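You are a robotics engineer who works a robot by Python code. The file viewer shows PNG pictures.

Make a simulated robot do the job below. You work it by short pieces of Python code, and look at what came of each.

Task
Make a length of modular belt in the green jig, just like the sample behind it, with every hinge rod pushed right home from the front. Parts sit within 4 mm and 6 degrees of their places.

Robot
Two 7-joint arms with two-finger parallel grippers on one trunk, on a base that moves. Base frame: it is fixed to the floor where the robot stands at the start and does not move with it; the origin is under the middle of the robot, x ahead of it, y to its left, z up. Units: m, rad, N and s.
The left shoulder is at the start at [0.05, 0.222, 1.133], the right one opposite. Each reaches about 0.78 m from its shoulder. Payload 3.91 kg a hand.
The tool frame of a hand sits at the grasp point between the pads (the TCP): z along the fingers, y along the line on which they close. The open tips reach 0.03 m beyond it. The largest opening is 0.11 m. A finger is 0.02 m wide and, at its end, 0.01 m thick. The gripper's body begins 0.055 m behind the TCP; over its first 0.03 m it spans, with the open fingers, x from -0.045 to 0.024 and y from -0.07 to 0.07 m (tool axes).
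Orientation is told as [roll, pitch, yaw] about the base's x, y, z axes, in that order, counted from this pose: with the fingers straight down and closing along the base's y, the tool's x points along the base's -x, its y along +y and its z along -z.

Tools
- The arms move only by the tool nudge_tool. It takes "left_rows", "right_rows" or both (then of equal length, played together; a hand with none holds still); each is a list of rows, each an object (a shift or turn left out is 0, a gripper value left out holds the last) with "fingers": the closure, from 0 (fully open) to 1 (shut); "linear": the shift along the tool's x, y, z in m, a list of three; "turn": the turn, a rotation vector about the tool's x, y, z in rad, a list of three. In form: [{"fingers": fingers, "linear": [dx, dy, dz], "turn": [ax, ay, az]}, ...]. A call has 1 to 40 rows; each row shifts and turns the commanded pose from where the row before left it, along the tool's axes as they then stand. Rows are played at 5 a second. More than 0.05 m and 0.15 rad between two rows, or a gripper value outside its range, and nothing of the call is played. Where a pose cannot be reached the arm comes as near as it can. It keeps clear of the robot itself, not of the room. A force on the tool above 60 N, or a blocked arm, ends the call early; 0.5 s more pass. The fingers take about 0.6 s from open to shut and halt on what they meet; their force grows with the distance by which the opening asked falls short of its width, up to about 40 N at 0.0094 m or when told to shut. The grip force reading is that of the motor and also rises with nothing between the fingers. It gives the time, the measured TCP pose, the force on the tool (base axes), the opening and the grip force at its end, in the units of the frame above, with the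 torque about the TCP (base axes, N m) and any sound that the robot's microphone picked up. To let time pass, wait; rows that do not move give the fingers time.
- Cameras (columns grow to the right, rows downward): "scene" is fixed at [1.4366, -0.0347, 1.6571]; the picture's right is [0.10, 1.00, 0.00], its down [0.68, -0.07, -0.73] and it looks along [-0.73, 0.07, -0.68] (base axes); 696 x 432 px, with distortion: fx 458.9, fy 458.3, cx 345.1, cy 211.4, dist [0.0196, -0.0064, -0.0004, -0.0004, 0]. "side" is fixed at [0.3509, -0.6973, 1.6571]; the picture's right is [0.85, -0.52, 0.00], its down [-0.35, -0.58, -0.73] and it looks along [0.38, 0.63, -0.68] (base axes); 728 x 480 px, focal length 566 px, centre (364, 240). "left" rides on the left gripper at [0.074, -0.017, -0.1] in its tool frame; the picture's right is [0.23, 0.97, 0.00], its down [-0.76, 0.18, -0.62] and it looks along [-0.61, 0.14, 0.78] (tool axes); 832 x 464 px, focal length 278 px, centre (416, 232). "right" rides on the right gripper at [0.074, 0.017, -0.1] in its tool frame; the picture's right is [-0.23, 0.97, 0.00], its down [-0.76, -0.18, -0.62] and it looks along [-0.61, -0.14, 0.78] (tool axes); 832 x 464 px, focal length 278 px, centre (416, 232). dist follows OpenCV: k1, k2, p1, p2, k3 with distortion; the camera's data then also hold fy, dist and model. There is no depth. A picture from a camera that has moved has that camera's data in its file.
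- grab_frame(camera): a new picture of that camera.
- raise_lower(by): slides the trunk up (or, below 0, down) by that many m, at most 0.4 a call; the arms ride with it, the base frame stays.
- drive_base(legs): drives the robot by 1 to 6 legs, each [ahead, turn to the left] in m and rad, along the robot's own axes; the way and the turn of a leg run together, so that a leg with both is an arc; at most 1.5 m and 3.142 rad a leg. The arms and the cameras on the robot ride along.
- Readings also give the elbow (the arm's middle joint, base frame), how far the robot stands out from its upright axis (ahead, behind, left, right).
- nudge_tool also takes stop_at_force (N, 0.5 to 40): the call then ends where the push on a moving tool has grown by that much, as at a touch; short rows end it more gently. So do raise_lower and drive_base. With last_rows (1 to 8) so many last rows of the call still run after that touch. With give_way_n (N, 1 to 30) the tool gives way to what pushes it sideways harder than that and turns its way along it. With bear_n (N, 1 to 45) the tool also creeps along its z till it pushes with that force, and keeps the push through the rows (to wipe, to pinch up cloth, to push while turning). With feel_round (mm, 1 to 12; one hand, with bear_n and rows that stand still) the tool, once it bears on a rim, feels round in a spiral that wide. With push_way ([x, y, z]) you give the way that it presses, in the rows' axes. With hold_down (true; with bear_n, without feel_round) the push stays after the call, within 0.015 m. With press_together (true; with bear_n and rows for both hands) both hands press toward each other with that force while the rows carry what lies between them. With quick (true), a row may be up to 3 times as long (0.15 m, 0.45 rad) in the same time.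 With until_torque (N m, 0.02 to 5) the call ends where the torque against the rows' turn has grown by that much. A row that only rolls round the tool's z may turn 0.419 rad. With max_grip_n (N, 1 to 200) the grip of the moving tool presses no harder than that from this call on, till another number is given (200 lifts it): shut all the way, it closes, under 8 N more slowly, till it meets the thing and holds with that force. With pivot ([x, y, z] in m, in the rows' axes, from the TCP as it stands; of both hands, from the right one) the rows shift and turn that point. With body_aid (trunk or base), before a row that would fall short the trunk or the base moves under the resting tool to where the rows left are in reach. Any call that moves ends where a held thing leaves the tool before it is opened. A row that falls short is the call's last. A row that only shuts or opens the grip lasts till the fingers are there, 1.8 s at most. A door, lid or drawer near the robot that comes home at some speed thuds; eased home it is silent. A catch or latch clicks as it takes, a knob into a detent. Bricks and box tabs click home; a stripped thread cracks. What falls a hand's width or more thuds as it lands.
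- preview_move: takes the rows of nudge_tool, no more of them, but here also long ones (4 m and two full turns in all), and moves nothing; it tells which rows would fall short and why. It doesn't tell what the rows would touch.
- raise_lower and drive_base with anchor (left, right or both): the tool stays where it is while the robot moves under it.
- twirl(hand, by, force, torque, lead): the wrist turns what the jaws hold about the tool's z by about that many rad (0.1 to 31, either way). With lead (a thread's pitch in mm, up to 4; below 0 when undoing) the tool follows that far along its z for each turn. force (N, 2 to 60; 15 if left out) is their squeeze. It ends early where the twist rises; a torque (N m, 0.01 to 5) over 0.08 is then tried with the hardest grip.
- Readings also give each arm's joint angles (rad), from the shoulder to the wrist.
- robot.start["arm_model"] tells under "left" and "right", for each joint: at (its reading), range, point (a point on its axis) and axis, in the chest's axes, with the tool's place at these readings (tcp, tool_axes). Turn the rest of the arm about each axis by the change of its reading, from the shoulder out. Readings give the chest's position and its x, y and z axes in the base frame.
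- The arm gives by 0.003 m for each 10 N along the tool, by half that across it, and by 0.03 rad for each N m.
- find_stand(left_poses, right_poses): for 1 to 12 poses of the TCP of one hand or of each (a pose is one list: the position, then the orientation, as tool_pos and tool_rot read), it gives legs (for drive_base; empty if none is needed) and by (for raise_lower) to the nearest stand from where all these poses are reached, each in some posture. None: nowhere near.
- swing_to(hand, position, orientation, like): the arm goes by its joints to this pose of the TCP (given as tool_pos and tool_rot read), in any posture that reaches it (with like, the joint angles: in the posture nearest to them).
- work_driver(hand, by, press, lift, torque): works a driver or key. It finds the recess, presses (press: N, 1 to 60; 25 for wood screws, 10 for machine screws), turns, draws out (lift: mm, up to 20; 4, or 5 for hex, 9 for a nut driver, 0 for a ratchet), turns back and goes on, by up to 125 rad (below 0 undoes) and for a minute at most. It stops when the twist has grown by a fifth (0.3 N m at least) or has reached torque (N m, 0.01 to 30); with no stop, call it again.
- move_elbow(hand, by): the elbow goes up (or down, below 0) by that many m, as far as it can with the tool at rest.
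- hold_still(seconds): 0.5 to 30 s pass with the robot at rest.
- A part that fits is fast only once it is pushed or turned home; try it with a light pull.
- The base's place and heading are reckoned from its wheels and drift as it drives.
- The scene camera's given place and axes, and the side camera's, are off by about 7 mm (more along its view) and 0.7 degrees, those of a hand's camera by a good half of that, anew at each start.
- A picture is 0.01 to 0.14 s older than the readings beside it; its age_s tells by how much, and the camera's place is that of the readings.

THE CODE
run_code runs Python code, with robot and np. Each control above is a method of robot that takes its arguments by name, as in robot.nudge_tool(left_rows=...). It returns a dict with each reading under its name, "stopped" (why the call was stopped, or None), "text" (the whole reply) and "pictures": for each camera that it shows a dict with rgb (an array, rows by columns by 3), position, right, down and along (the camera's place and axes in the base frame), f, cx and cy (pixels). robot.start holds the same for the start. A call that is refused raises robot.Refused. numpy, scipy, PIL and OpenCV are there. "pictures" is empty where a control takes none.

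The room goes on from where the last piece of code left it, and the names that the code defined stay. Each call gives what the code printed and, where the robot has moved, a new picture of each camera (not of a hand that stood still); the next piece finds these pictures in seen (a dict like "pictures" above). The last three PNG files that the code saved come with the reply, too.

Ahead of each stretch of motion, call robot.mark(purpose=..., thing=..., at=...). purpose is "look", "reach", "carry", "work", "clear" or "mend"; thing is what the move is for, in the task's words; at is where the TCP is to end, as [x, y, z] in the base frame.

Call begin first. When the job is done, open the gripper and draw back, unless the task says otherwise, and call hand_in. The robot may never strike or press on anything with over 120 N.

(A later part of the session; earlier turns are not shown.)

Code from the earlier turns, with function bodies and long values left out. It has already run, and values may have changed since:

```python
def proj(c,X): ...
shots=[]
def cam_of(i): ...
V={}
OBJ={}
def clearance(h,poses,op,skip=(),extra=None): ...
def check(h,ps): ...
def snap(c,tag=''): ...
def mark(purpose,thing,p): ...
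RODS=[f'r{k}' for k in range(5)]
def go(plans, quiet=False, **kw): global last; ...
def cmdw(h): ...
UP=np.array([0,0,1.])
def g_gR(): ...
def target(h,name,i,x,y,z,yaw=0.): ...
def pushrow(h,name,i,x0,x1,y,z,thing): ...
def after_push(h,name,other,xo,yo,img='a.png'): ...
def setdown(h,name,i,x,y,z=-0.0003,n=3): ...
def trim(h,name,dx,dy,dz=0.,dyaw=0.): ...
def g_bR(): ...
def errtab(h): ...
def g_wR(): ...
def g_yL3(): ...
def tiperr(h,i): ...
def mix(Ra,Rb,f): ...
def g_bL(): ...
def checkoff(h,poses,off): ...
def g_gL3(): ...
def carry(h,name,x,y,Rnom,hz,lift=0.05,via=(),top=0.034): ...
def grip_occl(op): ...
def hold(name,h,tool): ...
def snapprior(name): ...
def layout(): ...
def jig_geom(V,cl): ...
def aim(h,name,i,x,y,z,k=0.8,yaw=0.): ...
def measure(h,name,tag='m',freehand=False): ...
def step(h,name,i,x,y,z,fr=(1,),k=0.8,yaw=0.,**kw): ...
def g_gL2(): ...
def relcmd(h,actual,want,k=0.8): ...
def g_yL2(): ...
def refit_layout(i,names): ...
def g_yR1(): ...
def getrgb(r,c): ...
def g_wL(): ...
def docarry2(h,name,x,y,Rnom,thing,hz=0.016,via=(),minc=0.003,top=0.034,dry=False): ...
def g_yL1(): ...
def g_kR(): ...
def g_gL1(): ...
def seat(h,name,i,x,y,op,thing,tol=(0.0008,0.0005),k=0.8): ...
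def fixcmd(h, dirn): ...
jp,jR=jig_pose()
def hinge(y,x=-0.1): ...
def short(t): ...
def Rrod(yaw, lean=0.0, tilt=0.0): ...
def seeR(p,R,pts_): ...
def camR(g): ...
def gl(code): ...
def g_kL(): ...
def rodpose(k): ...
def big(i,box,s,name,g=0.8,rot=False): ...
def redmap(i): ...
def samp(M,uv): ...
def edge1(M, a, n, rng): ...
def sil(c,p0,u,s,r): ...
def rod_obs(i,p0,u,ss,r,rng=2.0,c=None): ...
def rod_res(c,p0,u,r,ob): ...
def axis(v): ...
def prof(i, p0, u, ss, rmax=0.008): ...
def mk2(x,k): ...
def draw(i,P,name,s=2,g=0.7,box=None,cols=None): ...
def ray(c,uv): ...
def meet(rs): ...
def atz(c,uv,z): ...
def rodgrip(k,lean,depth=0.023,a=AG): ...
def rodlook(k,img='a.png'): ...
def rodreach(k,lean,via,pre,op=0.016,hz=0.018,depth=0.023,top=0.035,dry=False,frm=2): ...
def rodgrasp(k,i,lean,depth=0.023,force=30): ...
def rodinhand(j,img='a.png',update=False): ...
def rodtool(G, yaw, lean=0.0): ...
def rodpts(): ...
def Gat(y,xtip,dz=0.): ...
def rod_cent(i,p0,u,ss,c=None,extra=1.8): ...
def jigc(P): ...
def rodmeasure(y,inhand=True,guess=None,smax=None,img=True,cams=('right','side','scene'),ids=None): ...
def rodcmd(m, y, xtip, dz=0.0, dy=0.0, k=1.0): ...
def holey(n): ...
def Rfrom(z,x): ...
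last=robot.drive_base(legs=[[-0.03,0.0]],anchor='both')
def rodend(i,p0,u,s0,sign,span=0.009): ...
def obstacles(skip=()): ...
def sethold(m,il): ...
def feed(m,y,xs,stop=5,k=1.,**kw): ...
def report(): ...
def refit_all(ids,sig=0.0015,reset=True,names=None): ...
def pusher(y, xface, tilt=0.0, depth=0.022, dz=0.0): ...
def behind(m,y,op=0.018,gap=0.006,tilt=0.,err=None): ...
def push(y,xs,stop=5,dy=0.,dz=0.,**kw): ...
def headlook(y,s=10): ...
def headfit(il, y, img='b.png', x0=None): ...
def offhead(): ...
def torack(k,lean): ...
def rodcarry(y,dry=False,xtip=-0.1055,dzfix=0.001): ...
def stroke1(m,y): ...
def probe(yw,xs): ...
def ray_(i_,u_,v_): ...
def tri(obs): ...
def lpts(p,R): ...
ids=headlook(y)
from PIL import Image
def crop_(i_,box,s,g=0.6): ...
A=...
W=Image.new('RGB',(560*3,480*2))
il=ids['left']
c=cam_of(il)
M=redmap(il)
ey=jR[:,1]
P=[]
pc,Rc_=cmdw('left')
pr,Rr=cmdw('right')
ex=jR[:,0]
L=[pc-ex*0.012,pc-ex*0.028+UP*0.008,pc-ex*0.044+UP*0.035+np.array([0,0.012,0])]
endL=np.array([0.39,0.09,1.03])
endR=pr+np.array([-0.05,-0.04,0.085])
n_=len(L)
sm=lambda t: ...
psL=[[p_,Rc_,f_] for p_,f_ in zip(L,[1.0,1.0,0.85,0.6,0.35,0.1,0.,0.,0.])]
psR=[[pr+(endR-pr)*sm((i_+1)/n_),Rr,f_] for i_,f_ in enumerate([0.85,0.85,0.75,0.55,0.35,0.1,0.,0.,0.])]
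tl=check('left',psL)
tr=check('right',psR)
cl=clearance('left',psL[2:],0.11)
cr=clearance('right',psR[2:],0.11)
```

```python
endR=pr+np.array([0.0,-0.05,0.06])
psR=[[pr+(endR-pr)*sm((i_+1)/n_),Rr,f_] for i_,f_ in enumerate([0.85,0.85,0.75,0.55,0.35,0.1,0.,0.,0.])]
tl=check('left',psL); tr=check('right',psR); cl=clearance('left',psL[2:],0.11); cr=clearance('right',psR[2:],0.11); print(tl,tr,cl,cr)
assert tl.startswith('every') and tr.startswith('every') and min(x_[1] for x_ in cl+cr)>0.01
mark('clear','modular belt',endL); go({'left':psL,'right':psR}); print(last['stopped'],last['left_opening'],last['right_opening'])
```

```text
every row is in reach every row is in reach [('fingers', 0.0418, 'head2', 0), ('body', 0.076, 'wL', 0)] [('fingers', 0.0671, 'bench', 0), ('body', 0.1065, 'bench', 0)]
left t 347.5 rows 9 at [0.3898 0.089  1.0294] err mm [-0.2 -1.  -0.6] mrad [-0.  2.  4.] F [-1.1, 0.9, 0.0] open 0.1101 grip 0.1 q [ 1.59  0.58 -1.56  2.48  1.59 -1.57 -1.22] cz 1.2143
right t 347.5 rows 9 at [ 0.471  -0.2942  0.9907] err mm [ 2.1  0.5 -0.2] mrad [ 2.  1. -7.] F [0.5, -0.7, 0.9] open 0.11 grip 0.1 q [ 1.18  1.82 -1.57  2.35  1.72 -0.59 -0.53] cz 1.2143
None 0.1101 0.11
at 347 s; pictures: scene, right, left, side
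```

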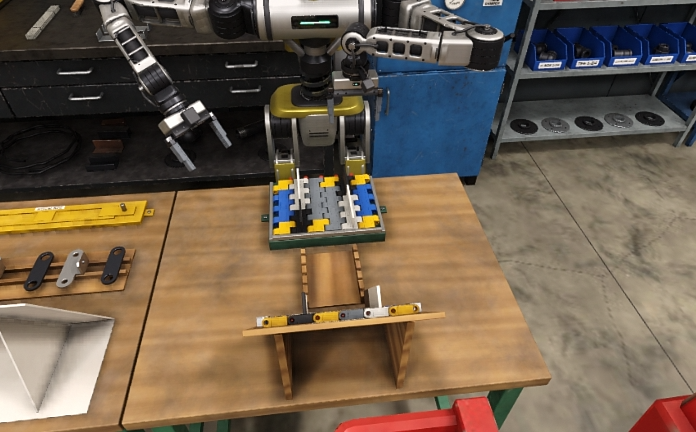

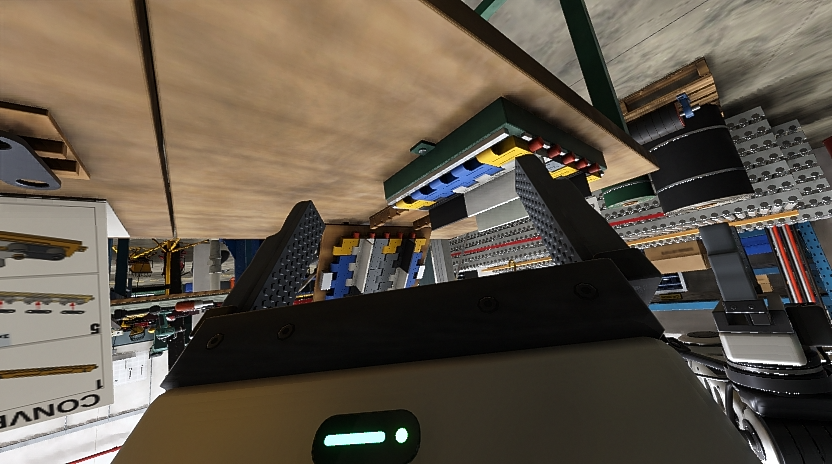

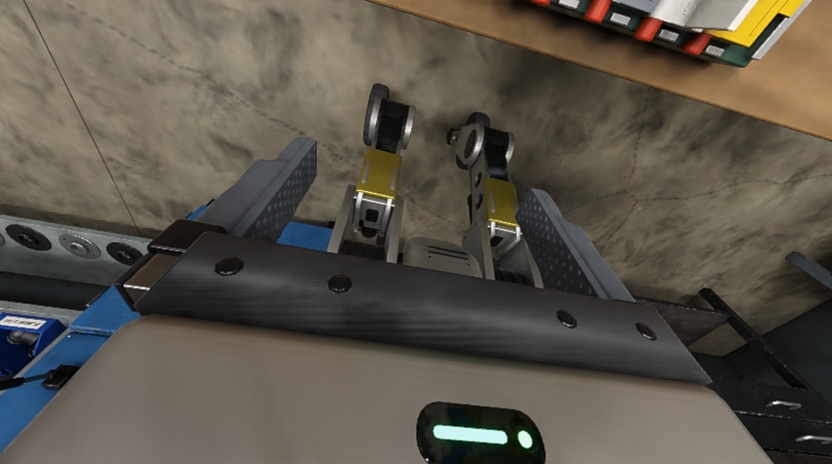

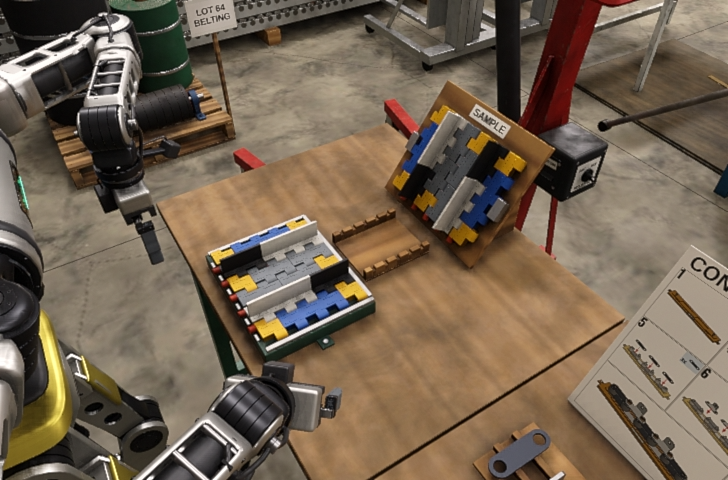

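```python
ir=snap('right','end'); il=snap('left','end'); isd=snap('side','end'); isc=snap('scene','end'); ids=dict(left=il,right=ir,side=isd,scene=isc)
a=crop_(isd,(195,200,390,370),5,0.75); b=crop_(isd,(380,85,555,255),5,0.75)
W=Image.new('RGB',(a.width+b.width,a.height)); W.paste(a,(0,0)); W.paste(b,(a.width,0)); W.save('a.png')
a=crop_(ir,(300,100,620,310),4,0.7).rotate(180); a.save('b.png')
a=crop_(isc,(235,165,455,345),6,0.8); a.save('c.png')
for i_ in ids.values(): shots[i_]['skip']=list(RODS)
refit_all(ids,sig=0.001)
```

```text
n 2175 median |r| 0.20 px
yL2(+2.0,+1.0,+3) bL(+2.1,+0.7,-2) yL3(+0.9,+0.0,+4) kL(+2.2,+0.4,+4) wR(+1.2,+0.4,-1) yL1(+2.8,-0.3,-1) gL2(+1.8,-0.5,-10) gL3(+0.8,+0.9,+11) gL1(+2.8,-0.8,-1) gR(+2.4,-0.3,-5) yR3(+1.1,+0.2,-6) wL(+1.9,-0.6,+4) kR(+0.9,+0.3,+6) yR1(+3.0,-1.0,+2) bR(+2.0,-0.5,+1) yR2(+1.0,+0.5,-3) 
[array([ 0.6,  0. ,  0.6,  0.3,  0.1, -0.3]), array([-1.1,  0.5,  0.3, -0.2,  0.1, -0.7])]
at 347 s; pictures: a.png, b.png, c.png
```

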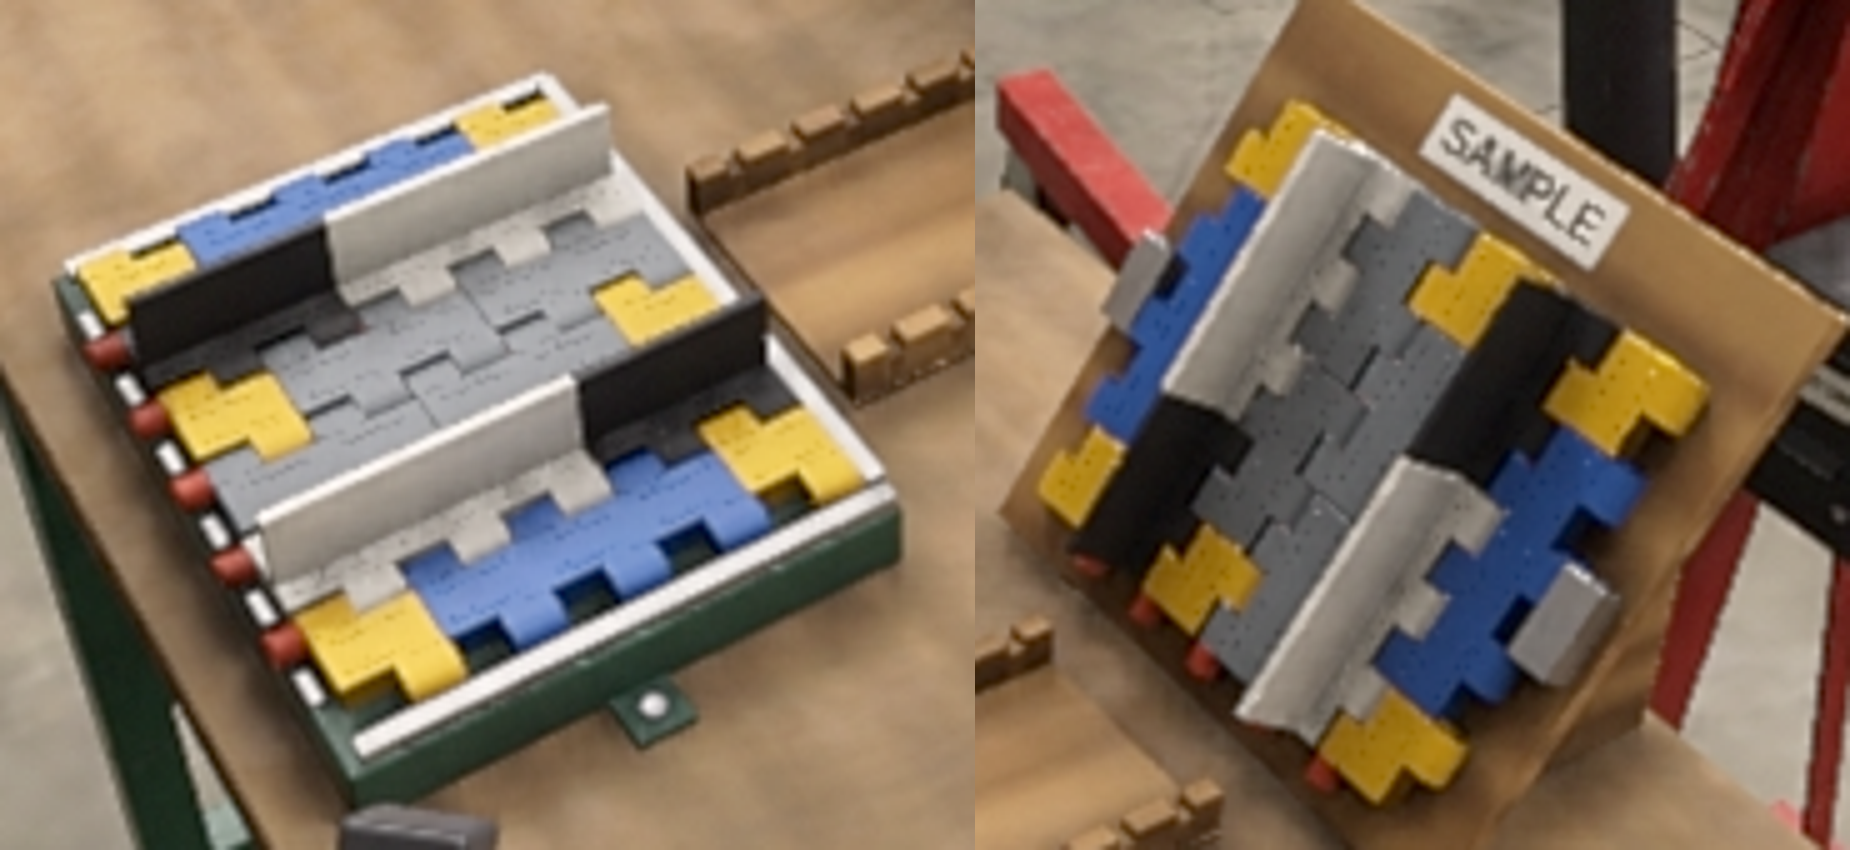

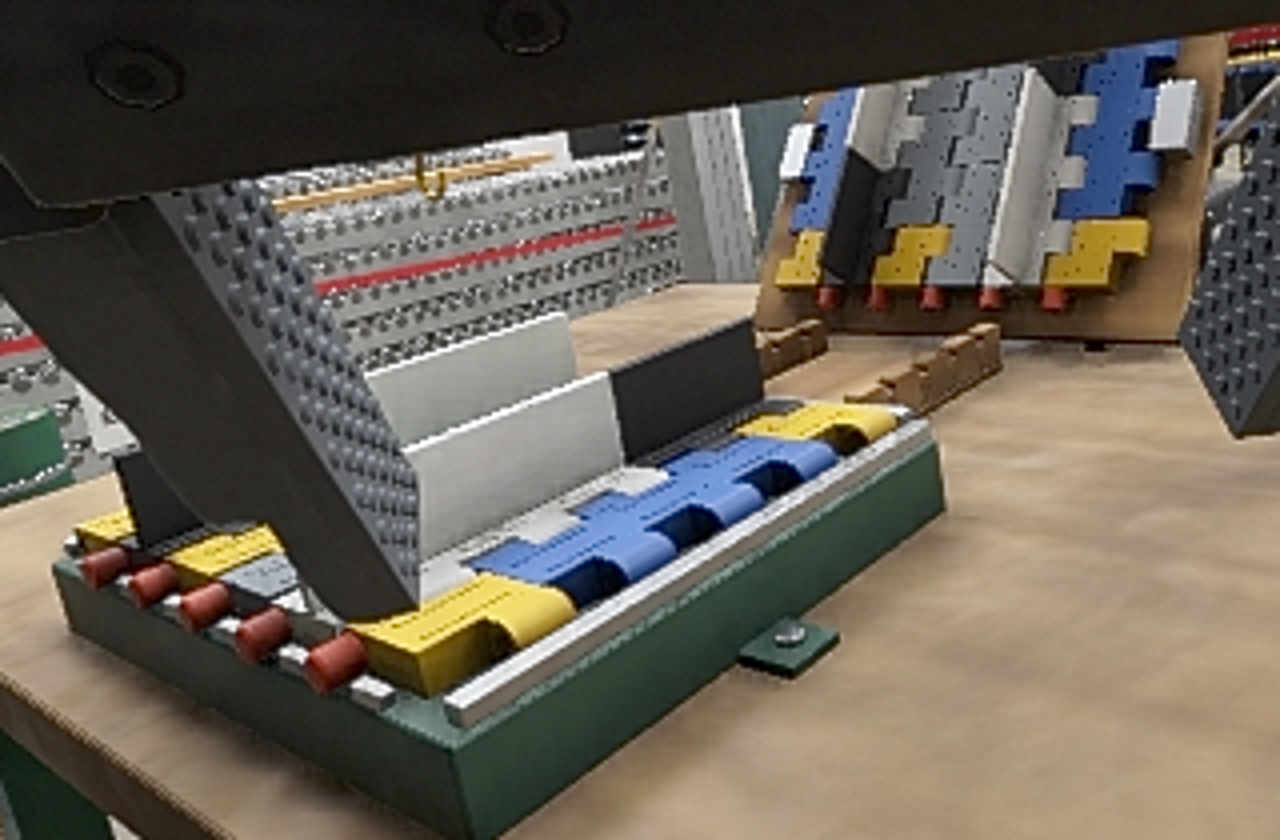

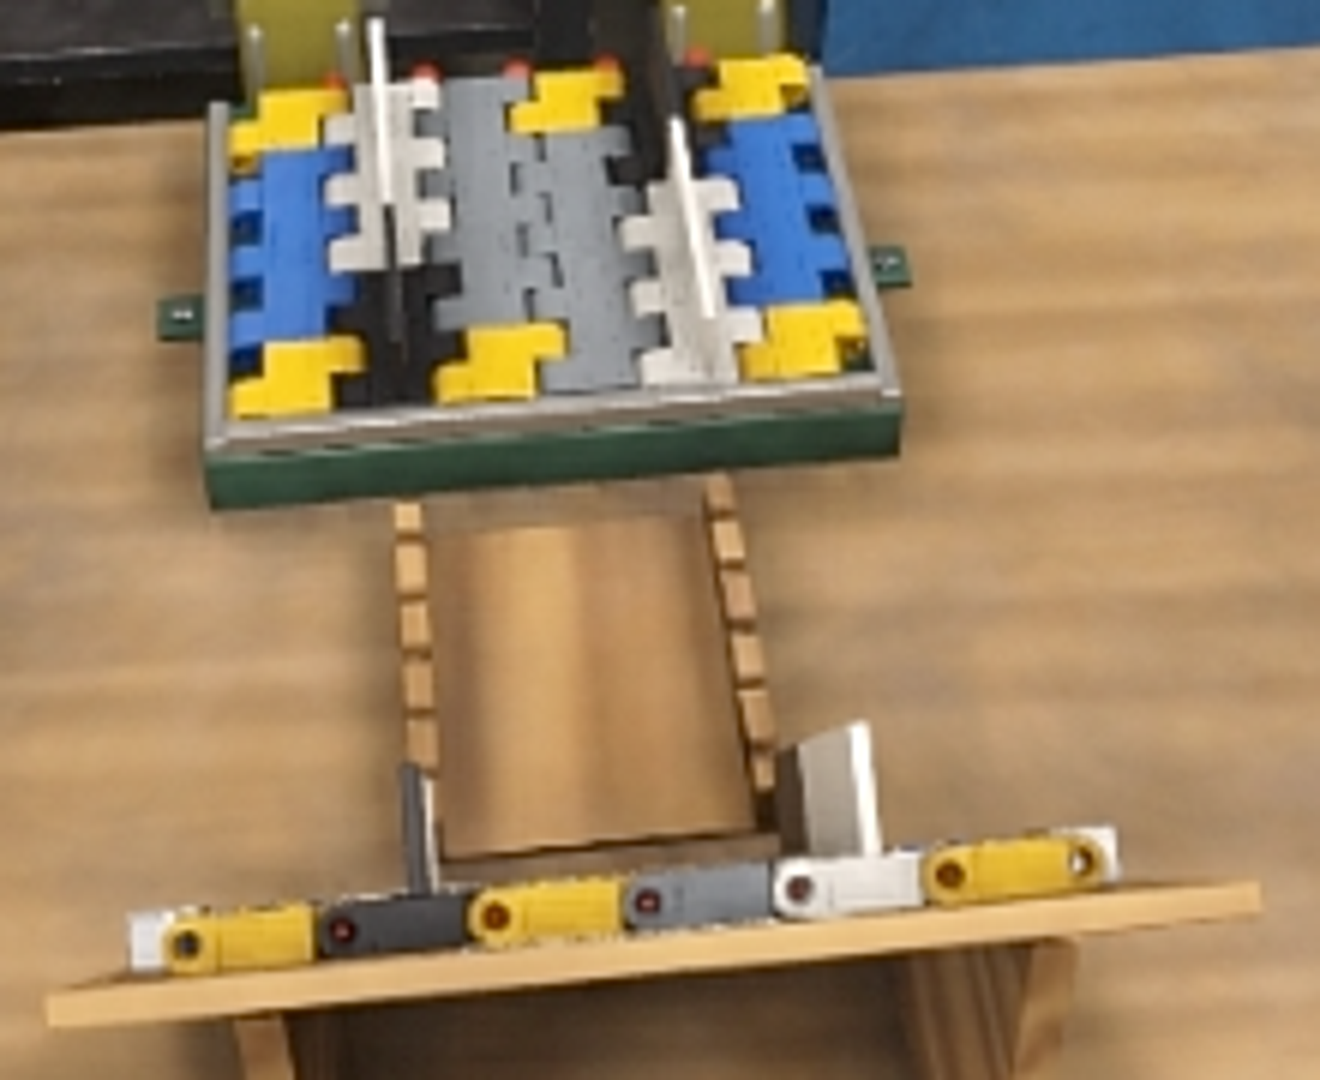

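Request:
hand_in()

```text
Handed in.
```

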